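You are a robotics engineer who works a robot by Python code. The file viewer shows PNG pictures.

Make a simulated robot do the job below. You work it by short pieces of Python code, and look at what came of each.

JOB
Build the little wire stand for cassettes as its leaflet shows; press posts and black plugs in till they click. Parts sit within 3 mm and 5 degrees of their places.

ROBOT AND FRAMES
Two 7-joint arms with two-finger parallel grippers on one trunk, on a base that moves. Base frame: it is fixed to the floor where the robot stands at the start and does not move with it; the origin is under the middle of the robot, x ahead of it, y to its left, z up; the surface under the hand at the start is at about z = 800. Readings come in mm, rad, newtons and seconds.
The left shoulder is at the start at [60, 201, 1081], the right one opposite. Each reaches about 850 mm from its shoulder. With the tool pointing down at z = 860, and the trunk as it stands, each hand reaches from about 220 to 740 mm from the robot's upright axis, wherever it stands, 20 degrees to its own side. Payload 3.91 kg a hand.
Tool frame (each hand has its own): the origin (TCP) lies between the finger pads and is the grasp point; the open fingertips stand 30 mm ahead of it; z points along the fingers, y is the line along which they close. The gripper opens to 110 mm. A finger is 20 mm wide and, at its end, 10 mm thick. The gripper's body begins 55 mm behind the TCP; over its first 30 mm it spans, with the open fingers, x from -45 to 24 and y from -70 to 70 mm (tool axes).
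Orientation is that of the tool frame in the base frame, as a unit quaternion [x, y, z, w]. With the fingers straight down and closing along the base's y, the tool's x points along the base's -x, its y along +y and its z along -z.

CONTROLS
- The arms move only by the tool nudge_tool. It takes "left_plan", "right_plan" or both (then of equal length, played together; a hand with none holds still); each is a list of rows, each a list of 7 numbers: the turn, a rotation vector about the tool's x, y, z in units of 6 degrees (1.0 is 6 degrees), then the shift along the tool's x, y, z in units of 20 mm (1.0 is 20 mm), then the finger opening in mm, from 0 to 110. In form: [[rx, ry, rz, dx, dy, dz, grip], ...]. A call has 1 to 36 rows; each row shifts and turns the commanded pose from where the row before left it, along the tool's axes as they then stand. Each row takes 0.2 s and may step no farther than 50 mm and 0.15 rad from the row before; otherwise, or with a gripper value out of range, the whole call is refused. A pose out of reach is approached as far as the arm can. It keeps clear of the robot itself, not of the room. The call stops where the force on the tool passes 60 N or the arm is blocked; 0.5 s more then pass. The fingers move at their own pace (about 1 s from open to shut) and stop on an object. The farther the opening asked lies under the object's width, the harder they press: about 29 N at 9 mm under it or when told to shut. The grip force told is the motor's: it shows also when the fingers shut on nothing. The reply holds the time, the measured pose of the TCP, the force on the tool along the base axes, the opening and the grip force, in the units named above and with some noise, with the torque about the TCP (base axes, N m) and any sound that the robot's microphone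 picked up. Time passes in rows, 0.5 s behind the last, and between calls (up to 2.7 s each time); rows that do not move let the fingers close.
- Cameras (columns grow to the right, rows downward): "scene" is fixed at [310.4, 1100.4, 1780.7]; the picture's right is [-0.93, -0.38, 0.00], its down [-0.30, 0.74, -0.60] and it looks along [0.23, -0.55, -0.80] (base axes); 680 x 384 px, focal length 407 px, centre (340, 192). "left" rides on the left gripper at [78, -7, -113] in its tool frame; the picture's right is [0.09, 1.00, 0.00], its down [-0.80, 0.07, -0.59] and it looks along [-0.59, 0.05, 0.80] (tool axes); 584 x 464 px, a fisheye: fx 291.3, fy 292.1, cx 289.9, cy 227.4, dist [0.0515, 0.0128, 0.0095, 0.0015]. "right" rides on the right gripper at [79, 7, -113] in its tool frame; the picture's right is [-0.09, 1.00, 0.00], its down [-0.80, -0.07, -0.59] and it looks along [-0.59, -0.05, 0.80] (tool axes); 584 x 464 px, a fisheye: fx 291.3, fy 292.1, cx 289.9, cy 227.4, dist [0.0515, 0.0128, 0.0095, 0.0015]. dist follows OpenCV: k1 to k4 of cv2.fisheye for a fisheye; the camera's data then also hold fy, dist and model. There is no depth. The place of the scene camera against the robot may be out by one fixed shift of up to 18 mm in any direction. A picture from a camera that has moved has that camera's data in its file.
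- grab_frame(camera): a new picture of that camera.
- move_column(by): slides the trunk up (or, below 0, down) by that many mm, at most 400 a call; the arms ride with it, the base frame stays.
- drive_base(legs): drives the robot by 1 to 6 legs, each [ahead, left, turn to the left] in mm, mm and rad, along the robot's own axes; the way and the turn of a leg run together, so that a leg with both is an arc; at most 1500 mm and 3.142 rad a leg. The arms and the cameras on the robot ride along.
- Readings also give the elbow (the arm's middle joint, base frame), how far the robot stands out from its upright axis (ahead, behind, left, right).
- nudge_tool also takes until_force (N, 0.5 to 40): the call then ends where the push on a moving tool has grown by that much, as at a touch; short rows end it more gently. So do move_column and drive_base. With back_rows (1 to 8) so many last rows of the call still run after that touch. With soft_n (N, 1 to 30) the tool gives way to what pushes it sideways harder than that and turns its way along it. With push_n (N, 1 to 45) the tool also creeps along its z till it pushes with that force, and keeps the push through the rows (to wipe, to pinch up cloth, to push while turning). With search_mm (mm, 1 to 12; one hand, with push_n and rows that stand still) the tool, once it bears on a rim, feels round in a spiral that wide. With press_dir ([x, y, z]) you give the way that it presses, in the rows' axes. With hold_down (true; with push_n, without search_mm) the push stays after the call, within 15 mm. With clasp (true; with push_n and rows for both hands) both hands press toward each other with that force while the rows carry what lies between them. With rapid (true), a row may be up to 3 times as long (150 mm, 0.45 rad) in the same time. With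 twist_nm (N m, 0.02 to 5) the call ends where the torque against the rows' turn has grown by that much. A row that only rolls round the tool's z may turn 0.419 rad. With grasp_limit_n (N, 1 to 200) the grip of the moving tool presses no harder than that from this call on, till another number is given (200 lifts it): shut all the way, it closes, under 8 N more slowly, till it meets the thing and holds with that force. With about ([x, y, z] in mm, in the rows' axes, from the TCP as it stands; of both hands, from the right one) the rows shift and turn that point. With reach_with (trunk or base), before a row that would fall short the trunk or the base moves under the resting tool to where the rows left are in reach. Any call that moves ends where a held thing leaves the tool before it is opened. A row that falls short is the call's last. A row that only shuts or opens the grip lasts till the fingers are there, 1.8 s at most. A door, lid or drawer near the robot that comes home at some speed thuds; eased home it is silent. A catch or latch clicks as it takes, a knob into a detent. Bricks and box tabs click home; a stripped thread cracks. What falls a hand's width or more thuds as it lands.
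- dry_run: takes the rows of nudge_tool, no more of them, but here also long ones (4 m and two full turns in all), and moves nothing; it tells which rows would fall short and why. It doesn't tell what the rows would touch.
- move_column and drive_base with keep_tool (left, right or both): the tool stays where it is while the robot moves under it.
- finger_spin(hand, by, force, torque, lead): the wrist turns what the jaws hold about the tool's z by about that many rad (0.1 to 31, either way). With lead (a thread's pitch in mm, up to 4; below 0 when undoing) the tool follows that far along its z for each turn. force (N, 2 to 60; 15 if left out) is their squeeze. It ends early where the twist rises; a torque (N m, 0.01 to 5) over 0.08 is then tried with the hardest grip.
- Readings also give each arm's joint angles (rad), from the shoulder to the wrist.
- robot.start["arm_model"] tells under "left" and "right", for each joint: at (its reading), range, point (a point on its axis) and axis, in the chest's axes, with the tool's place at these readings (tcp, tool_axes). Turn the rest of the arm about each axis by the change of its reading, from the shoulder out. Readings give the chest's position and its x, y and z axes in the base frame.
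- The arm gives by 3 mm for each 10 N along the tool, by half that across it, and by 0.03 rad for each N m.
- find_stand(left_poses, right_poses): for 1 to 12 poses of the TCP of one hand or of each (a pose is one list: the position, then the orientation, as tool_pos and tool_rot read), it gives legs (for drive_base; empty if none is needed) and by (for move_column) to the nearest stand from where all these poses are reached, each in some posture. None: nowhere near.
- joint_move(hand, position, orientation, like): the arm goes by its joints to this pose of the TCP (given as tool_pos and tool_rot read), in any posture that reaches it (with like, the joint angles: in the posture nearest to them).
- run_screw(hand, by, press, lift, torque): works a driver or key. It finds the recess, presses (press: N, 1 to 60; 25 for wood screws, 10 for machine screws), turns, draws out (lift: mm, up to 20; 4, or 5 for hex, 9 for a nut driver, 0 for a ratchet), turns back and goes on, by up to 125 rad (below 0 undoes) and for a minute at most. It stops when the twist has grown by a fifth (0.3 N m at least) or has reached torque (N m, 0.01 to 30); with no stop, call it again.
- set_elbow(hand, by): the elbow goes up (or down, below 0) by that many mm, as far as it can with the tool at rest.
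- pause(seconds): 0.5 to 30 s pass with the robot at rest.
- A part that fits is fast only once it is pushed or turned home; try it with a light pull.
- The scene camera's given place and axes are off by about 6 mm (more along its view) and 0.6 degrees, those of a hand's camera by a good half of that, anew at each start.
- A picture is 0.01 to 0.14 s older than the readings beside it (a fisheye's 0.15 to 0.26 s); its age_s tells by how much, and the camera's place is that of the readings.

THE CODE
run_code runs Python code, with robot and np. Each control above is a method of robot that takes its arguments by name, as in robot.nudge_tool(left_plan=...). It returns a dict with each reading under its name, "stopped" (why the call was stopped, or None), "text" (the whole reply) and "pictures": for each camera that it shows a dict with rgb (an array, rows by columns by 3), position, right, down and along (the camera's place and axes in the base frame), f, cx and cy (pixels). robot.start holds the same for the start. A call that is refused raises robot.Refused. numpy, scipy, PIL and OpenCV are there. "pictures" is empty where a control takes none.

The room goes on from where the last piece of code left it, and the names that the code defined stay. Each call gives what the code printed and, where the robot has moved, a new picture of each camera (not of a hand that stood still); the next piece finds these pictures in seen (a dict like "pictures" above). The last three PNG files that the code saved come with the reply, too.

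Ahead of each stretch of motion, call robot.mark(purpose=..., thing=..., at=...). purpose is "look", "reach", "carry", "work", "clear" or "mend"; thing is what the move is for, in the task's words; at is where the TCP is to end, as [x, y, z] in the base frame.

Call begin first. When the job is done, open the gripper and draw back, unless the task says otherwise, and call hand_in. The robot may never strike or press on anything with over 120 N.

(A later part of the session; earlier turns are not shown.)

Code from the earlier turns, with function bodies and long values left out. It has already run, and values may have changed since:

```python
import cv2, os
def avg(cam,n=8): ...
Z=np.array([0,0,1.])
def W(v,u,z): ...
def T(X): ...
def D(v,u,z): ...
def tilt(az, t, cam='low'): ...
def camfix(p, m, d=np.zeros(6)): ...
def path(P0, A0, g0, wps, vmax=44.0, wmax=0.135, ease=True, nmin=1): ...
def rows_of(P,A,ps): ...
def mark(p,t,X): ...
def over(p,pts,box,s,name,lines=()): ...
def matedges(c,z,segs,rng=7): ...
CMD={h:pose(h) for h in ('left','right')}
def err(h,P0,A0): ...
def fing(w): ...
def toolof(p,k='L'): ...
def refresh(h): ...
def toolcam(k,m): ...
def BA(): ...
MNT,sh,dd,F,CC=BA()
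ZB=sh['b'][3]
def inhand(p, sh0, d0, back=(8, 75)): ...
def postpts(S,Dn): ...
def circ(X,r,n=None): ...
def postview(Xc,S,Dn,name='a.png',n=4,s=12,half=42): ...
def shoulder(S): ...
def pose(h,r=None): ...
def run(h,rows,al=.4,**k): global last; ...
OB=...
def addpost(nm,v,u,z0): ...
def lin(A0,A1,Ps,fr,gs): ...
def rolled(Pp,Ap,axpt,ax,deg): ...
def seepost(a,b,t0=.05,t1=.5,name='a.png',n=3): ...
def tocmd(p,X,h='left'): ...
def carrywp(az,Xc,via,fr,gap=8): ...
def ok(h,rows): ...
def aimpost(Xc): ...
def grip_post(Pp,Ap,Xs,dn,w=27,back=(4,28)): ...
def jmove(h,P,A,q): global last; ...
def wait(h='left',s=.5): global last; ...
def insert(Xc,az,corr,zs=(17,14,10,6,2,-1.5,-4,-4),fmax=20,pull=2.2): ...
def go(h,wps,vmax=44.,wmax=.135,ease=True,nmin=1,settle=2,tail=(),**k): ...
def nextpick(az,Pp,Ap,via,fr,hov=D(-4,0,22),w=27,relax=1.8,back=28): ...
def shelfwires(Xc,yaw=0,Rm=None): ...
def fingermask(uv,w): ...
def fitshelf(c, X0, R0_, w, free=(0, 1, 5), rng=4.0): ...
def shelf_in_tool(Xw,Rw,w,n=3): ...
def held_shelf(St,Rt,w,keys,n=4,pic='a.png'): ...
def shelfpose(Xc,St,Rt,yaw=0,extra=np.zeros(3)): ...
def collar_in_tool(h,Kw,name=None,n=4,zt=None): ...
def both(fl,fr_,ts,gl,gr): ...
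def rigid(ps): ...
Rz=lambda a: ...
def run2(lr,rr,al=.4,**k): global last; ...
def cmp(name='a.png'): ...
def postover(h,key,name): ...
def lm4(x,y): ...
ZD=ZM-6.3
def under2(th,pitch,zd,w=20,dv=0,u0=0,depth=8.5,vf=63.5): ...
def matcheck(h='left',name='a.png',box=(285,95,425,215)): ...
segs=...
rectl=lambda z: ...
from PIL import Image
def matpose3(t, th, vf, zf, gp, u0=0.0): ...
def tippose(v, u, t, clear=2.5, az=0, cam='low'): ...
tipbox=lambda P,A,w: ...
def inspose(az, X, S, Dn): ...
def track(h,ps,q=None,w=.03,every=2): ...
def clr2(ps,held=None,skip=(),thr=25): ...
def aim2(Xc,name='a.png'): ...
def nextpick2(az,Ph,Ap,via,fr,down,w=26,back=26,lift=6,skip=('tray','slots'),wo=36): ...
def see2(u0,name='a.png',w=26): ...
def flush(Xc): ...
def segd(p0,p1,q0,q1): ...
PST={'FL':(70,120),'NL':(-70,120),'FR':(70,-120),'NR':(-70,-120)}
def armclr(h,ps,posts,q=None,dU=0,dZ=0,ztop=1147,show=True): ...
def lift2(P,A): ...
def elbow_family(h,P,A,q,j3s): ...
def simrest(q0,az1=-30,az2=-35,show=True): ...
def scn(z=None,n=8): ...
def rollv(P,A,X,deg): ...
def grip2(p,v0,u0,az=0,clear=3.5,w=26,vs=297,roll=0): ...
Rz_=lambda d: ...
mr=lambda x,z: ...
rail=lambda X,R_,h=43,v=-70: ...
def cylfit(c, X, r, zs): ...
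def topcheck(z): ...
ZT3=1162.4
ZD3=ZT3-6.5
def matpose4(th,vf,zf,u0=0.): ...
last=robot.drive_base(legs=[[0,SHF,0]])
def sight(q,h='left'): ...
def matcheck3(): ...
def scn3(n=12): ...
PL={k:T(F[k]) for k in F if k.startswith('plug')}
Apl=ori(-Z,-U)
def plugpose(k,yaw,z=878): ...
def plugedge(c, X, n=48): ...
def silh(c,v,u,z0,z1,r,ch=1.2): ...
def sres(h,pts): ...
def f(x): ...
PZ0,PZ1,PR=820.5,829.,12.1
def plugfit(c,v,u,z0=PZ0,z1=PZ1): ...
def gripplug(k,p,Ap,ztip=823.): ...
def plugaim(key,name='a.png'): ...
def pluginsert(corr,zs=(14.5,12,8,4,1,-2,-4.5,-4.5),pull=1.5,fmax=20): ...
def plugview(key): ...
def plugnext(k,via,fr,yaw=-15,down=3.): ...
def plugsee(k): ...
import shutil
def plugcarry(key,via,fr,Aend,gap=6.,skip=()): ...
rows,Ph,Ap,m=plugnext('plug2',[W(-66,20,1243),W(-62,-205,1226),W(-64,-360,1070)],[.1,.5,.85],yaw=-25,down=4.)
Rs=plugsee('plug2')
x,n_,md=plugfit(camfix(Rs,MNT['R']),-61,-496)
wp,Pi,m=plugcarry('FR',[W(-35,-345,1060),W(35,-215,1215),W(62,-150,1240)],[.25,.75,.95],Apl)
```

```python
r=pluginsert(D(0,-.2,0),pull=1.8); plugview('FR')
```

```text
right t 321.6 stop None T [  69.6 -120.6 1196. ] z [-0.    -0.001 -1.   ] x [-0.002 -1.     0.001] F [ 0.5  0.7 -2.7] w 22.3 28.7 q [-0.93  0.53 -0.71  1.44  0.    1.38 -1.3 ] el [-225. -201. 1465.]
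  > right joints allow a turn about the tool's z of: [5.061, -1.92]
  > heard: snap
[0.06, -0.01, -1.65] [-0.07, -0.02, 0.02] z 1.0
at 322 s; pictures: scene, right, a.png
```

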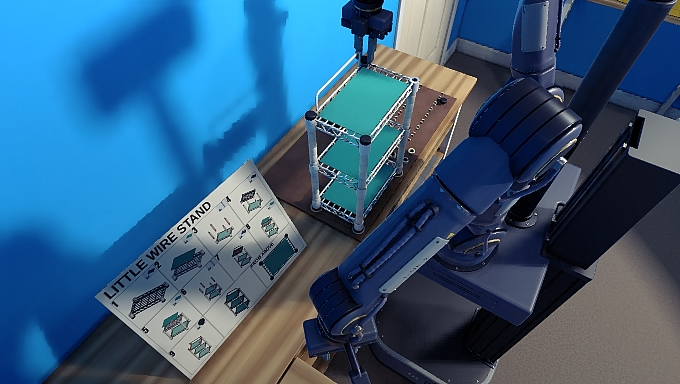

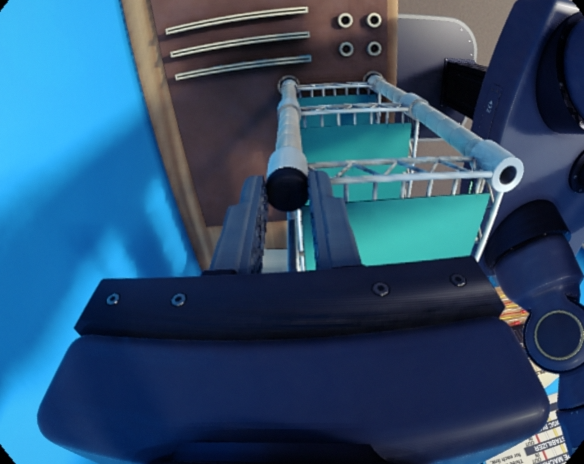

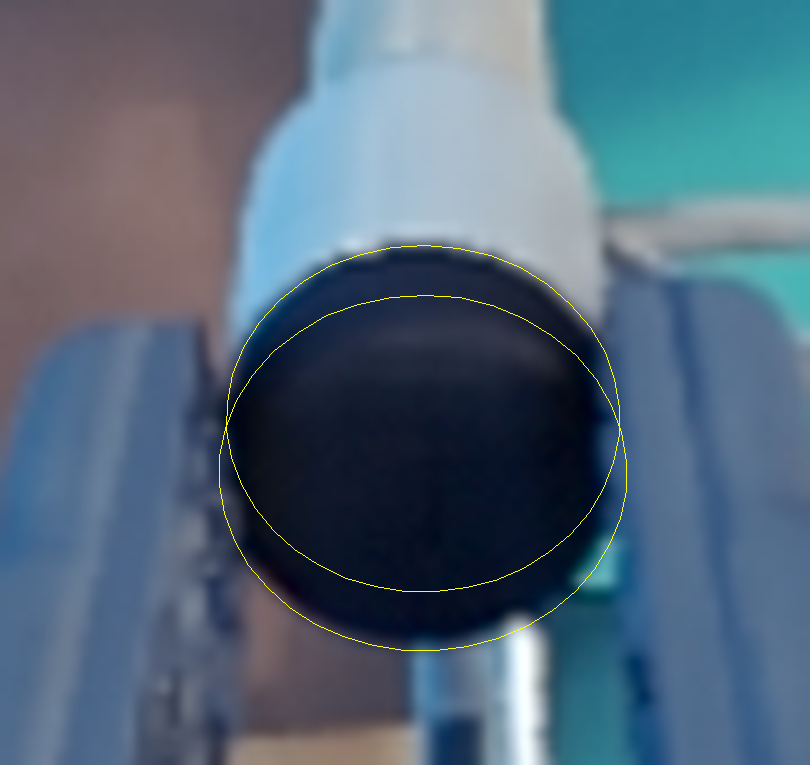

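```python
PL['plug1']=np.array([-61.5,-494,PZ1])
rows,Ph,Ap,m=plugnext('plug1',[W(60,-175,1230),W(20,-300,1170),W(-45,-455,1020)],[.1,.45,.85],yaw=-35,down=3.8); print(m,len(rows))
assert m>7
mark('reach','black plug 4',Ph-Z*25)
run('right',rows); err('right',Ph,Ap); Rs=plugsee('plug1')
```

```text
clear 14 {}
arm {} q end [ 0.3   0.68 -0.63  1.9   0.32  0.43 -2.01] el [-126. -381. 1366.] ik err 0.0 j2min 0.19 j4max 1.93 j6max 1.47
25 20
right t 326.8 stop None T [ -60.7 -493.7  879. ] z [-0.004  0.002 -1.   ] x [-0.573 -0.82   0.001] F [0.5 0.4 1. ] w 35.2 0.0 q [ 0.28  0.68 -0.66  1.9   0.35  0.44 -2.03] el [-123. -379. 1368.]
  > right joints allow a turn about the tool's z of: [5.76, -2.094]
  err [0.8 0.3 1. ] [0.1  0.24 0.04]
plug1 [ -61.1 -494.7] 48 0.19 tool [ -61.  -493.   879.2]
at 327 s; pictures: scene, right, b.png
```

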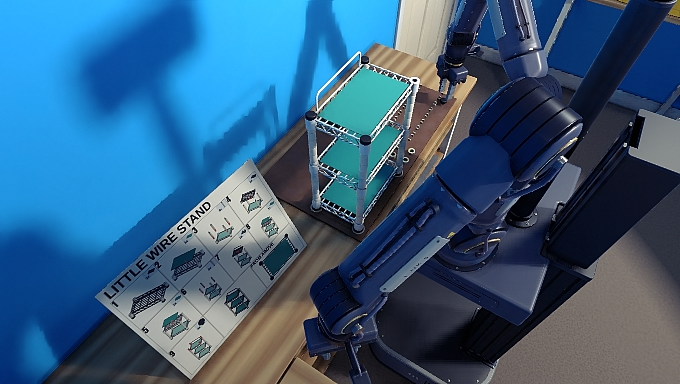

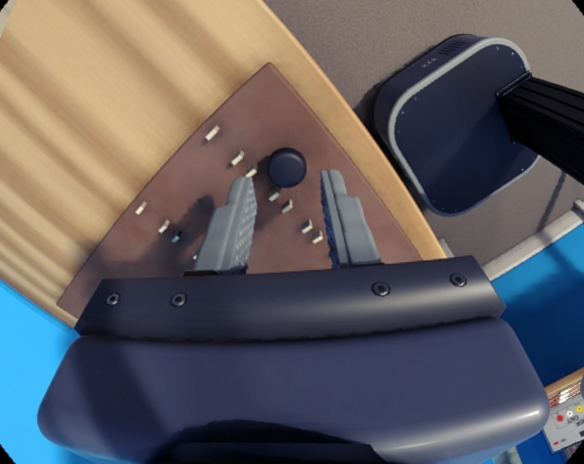

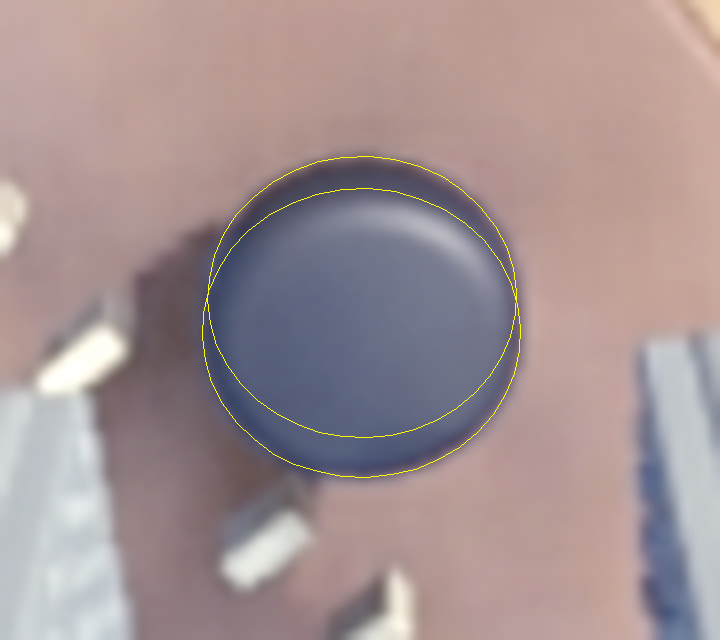

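```python
Rg=gripplug('plug1',Rs,Ap); OB.pop('plug1'); shutil.copy('a.png','c.png')
assert 20<last['right_width']<24.5
OFF=D(.6,-1.6,0)
wp,Pi,m=plugcarry('NR',[W(-58,-400,1050),W(-62,-235,1210),W(-68,-155,1240)],[.25,.75,.95],Apl); print(m)
assert m>7
mark('carry','black plug 4',Pi)
go('right',wp); Ra=plugaim('NR')
```

```text
right t 328.8 stop None T [ -61.3 -495.1  853.3] z [ 0.005 -0.002 -1.   ] x [-0.573 -0.82  -0.001] F [ 0.  -0.6 -0.1] w 21.5 29.0 q [ 0.36  0.74 -0.59  1.89  0.38  0.37 -2.06] el [-118. -394. 1350.]
  > right joints allow a turn about the tool's z of: [5.76, -2.094]
  err [-0.   0.5  0.3] [-0.1  -0.26  0.07]
head top in tool z 24.796178398238567 24.348089199119272
clear 13 {('held', 'shelf3'): (13.8, 12)}
arm {} q end [-1.06  0.12 -0.43  1.84 -0.24  1.41 -0.89] el [-308. -316. 1468.] ik err 0.0 j2min -0.1 j4max 2.05 j6max 1.52
13.8
right t 333.0 stop None T [ -69.6 -122.6 1212.3] z [ 0.005  0.001 -1.   ] x [ 0.001 -1.    -0.001] F [ 0.3  0.5 -0.6] w 21.5 28.8 q [-1.2   0.12 -0.59  1.85 -0.22  1.4  -0.91] el [-316. -312. 1468.]
  > right joints allow a turn about the tool's z of: [4.538, -2.094]
  err [-0.2 -1.  -0.2] [ 0.05 -0.27  0.08]
tip [ -69.7 -122.5 1167.9]
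FR [-3.7  2.4  0. ] 0.28
at 333 s; pictures: scene, right, c.png, a.png, b.png
```

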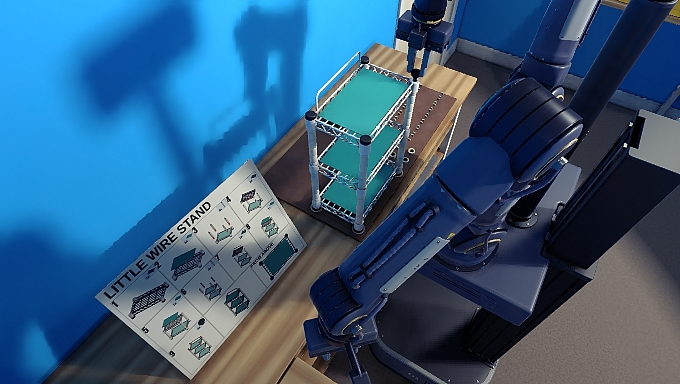

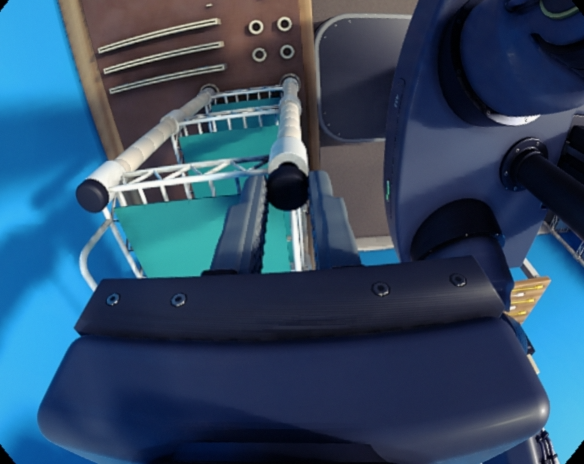

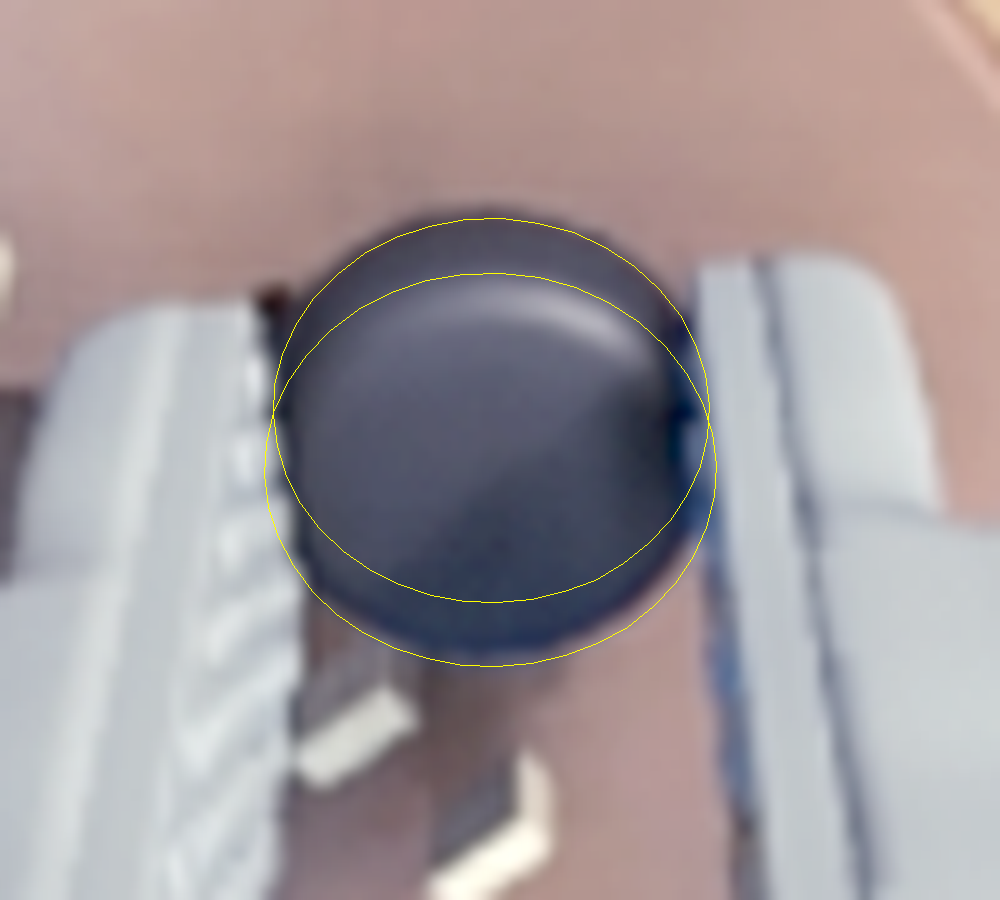

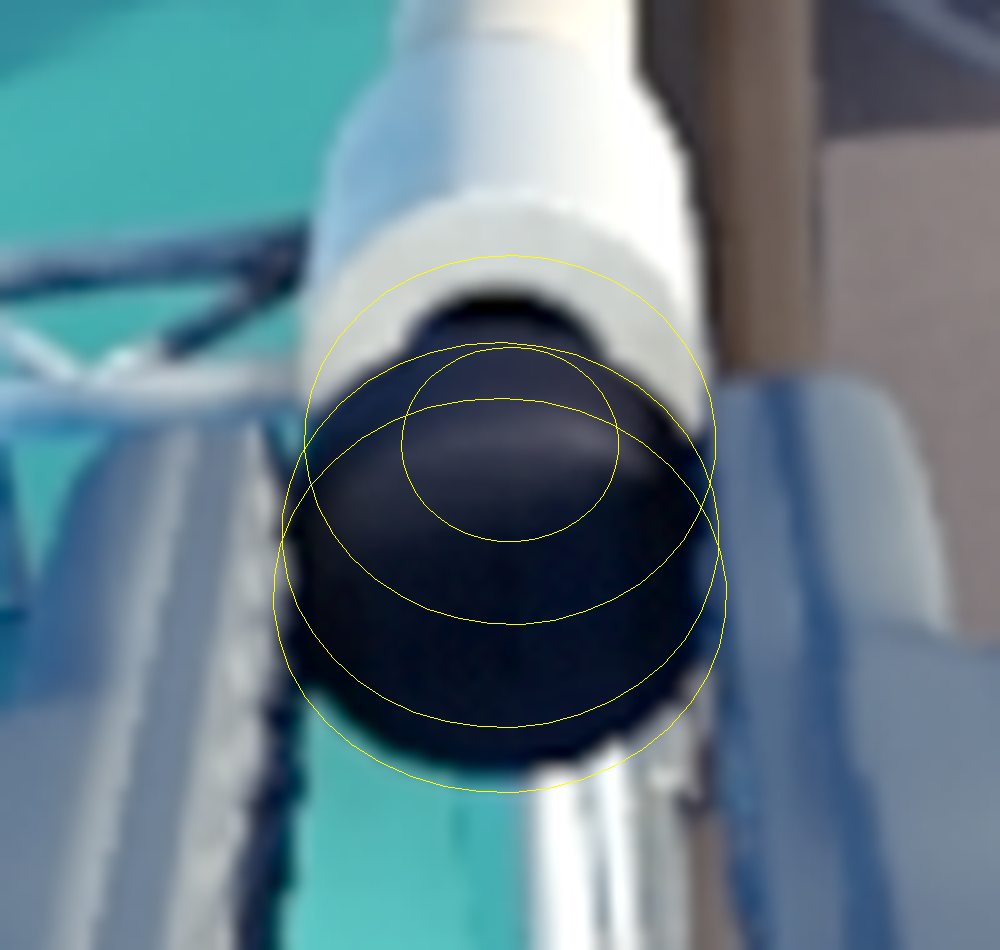

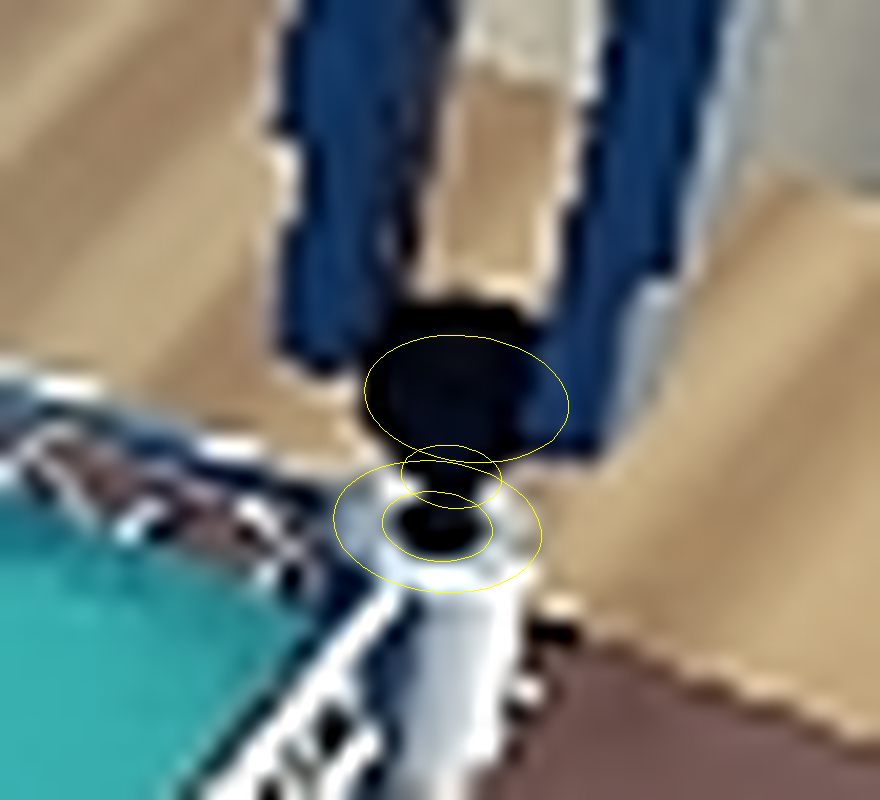

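```python
r=pluginsert(D(0,-.1,0),pull=1.8); plugview('NR')
```

```text
right t 335.4 stop None T [ -69.6 -121.4 1196.4] z [ 0.002  0.    -1.   ] x [ 0.002 -1.    -0.   ] F [-1.6  1.8 -2. ] w 21.5 28.7 q [-1.18  0.13 -0.59  1.89 -0.22  1.35 -0.92] el [-314. -309. 1472.]
  > right joints allow a turn about the tool's z of: [4.538, -2.094]
  > heard: snap
[0.17, 1.24, -2.45] [0.06, 0.02, -0.06] z 1.4
at 335 s; pictures: scene, right, a.png
```

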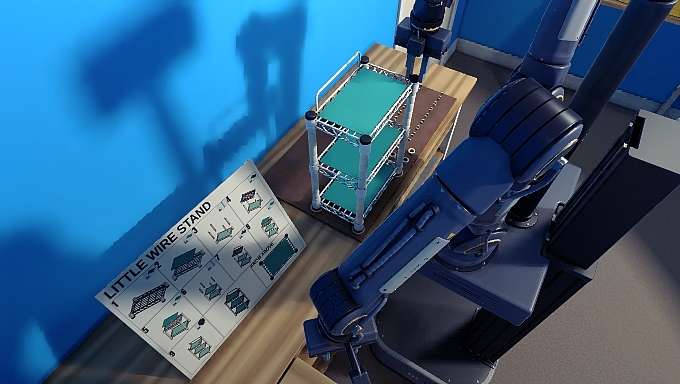

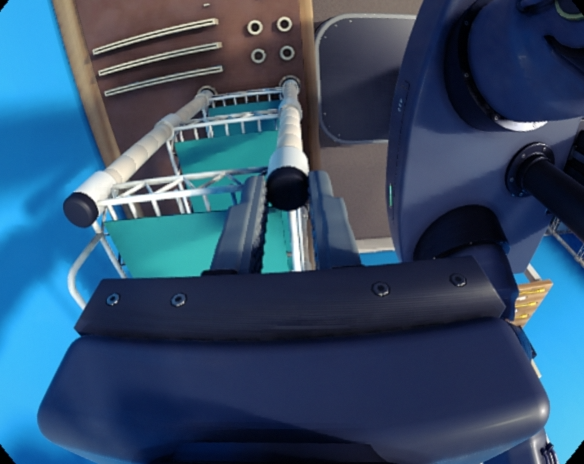

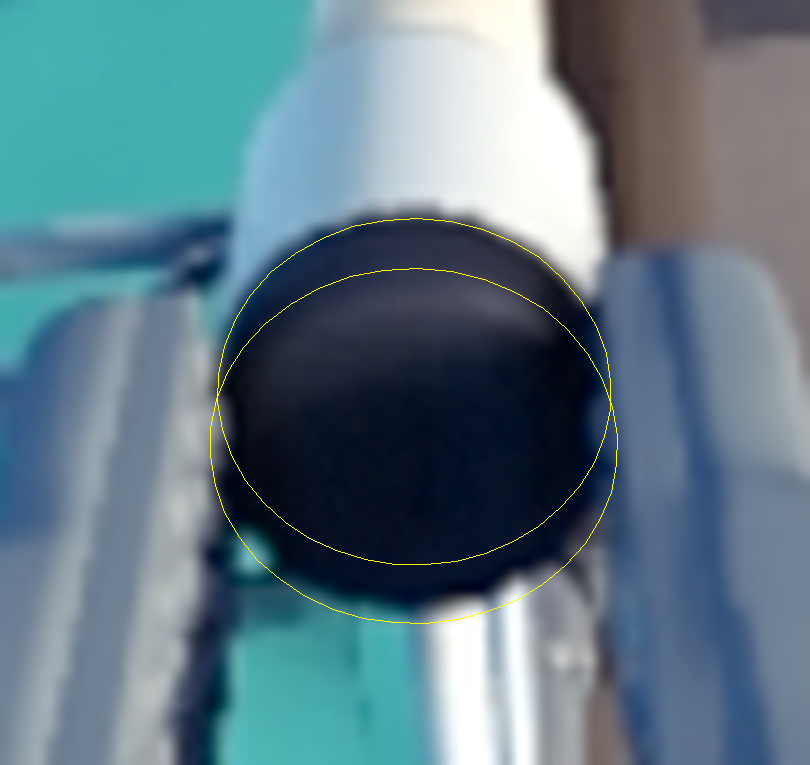

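```python
P,A=CMD['right']; P1_=P-Z*3.8; P0_=P1_+Z*1.2
Ae=tilt(90,35); Pe=W(-30,-320,1190)
wp=[(P0_+Z*24,A,40)]+lin(A,Ae,[W(-60,-200,1228),Pe],[.35,1],[50,60])
ps=path(P0_,A,36,wp); print(clr2(ps[1:],thr=25)); armclr('right',ps,PST,ztop=1172)
rows=rows_of(P,A,[(P1_,A,0),(P0_,A,0)])+[[0]*6+[36]]+rows_of(P0_,A,ps+[(Pe,Ae,60)]*2); ok('right',rows)
mark('clear','finished stand',Pe)
run('right',rows); err('right',Pe,Ae)
R=avg('right',8); cr=camfix(R,MNT['R'])
L_=[rectl(z) for z in (ZB-6.3+2,ZD+2,ZD3+1.5)]+[circ(W(*PST[k],ZT3+7.5),12) for k in PST]
over(cr,[],(170,20,410,280),4.2,'a.png',L_); over(cr,[],(170,20,410,280),4.2,'c.png',[])
c=scn3(20); over(c,[],(290,40,435,245),5.5,'b.png',L_)
for z in (ZD3+1.5,): matedges(c,z,segs)
```

```text
clear 6 {}
25
arm {} q end [-0.69  0.11 -1.15  1.73  0.33  1.5  -2.09] el [-300. -325. 1466.] ik err 0.1 j2min -0.14 j4max 1.85 j6max 1.5
right t 339.4 stop None T [ -29.4 -319.9 1190.2] z [-0.005  0.569 -0.822] x [-0.    -0.822 -0.569] F [0.2 0.2 0.1] w 60.0 0.1 q [-0.83  0.16 -1.34  1.73  0.38  1.52 -2.14] el [-292. -313. 1468.]
  > right joints allow a turn about the tool's z of: [5.76, -0.873]
  err [0.6 0.1 0.2] [-0.31  0.23  0.15]
far 63.6 first/last 63.9 63.0
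near 66.8 first/last 66.3 67.1
left 104.0 first/last 103.8 104.0
right 104.3 first/last 104.3 104.0
at 339 s; pictures: scene, right, a.png, c.png, b.png
```

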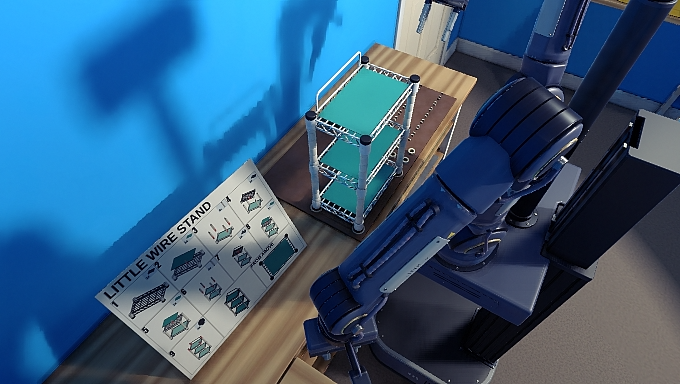

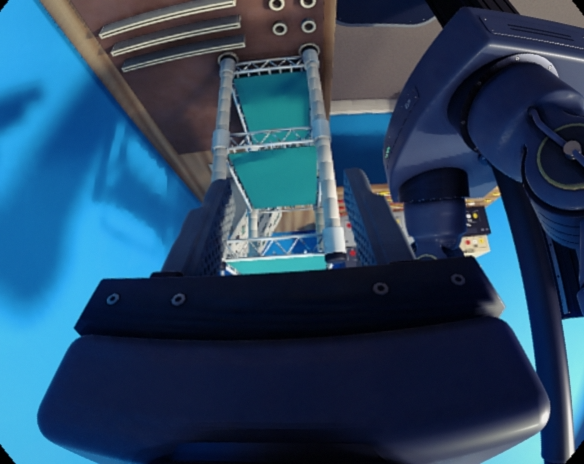

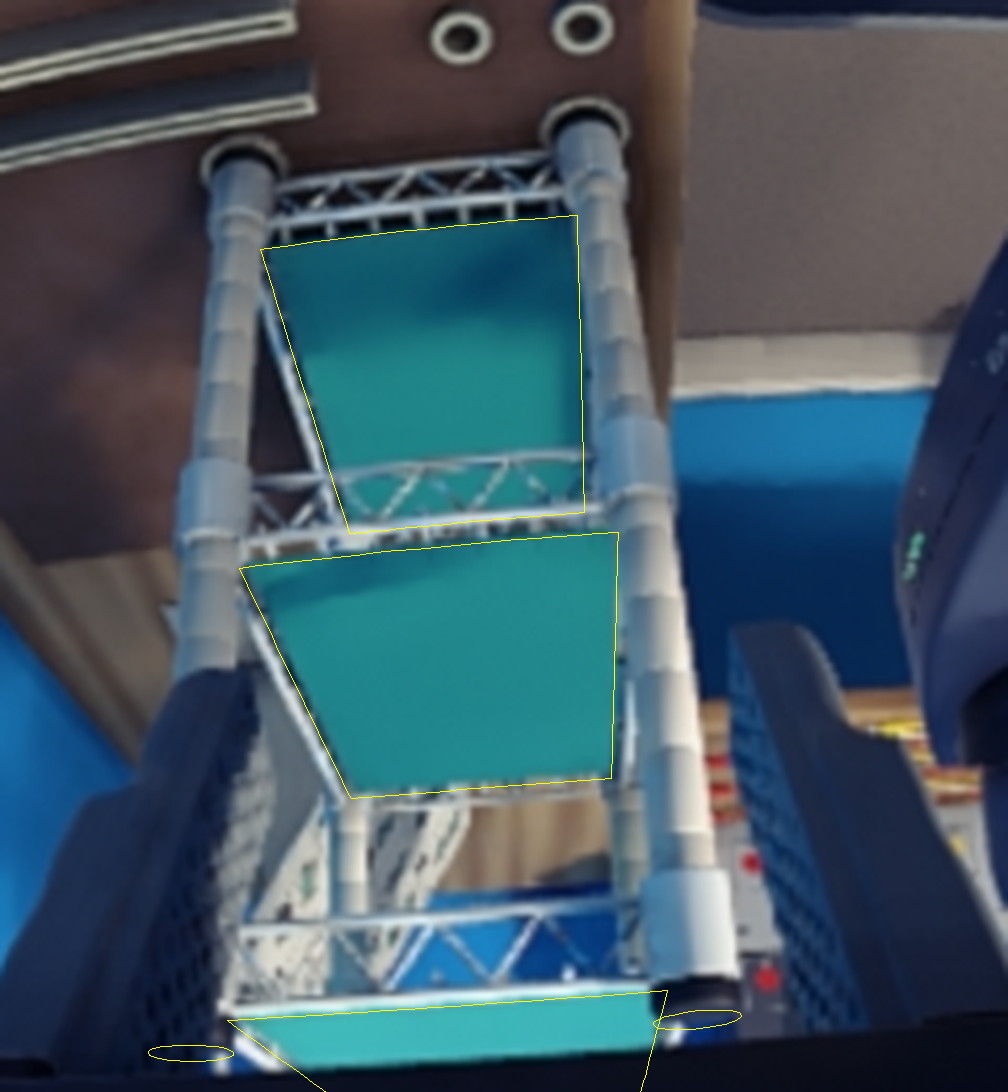

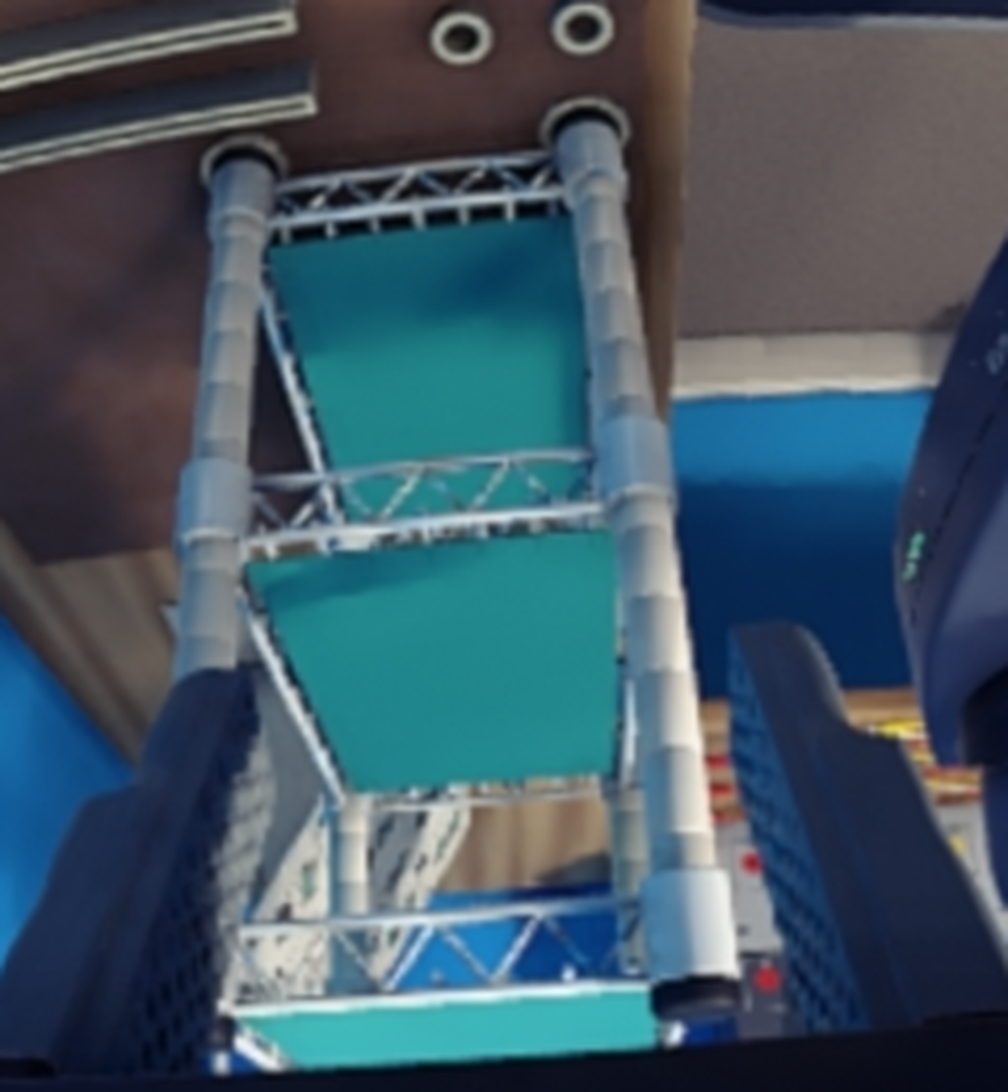

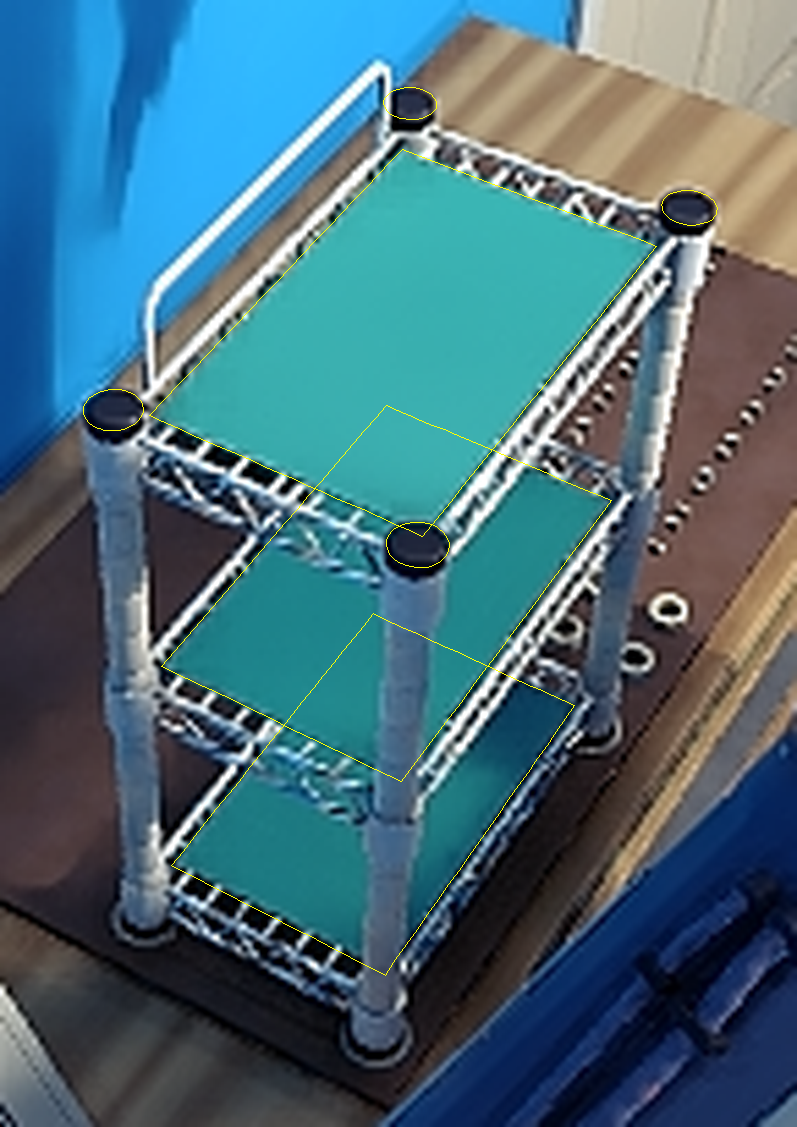

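```python
S=avg('scene',24); im=np.clip(S['rgb'],0,255).astype('uint8')
src=np.float32([[96,296],[251,158],[305,245],[190,378]]); dst=np.float32([[0,0],[1200,0],[1200,900],[0,900]])
Image.fromarray(cv2.warpPerspective(im,cv2.getPerspectiveTransform(src,dst),(1200,900),flags=cv2.INTER_LANCZOS4)).save('a.png')
print(T(pose('left')[0]),last['left_width'],T(pose('right')[0]),last['right_width'])
```

```text
[-229.101  479.551 1051.175] 39.4 [ -29.38  -319.927 1190.225] 60.0
at 339 s; pictures: a.png
```

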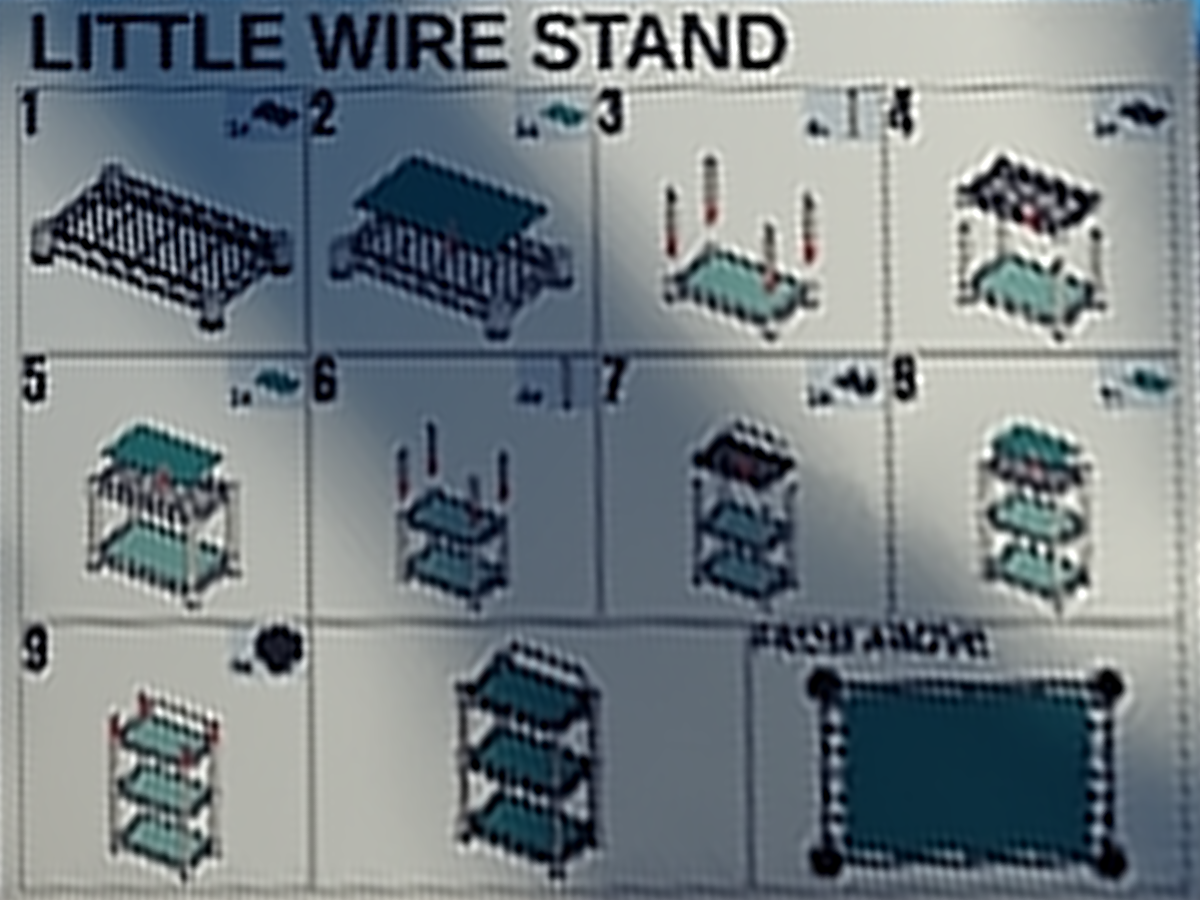

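Request:
hand_in()

```text
Handed in.
```

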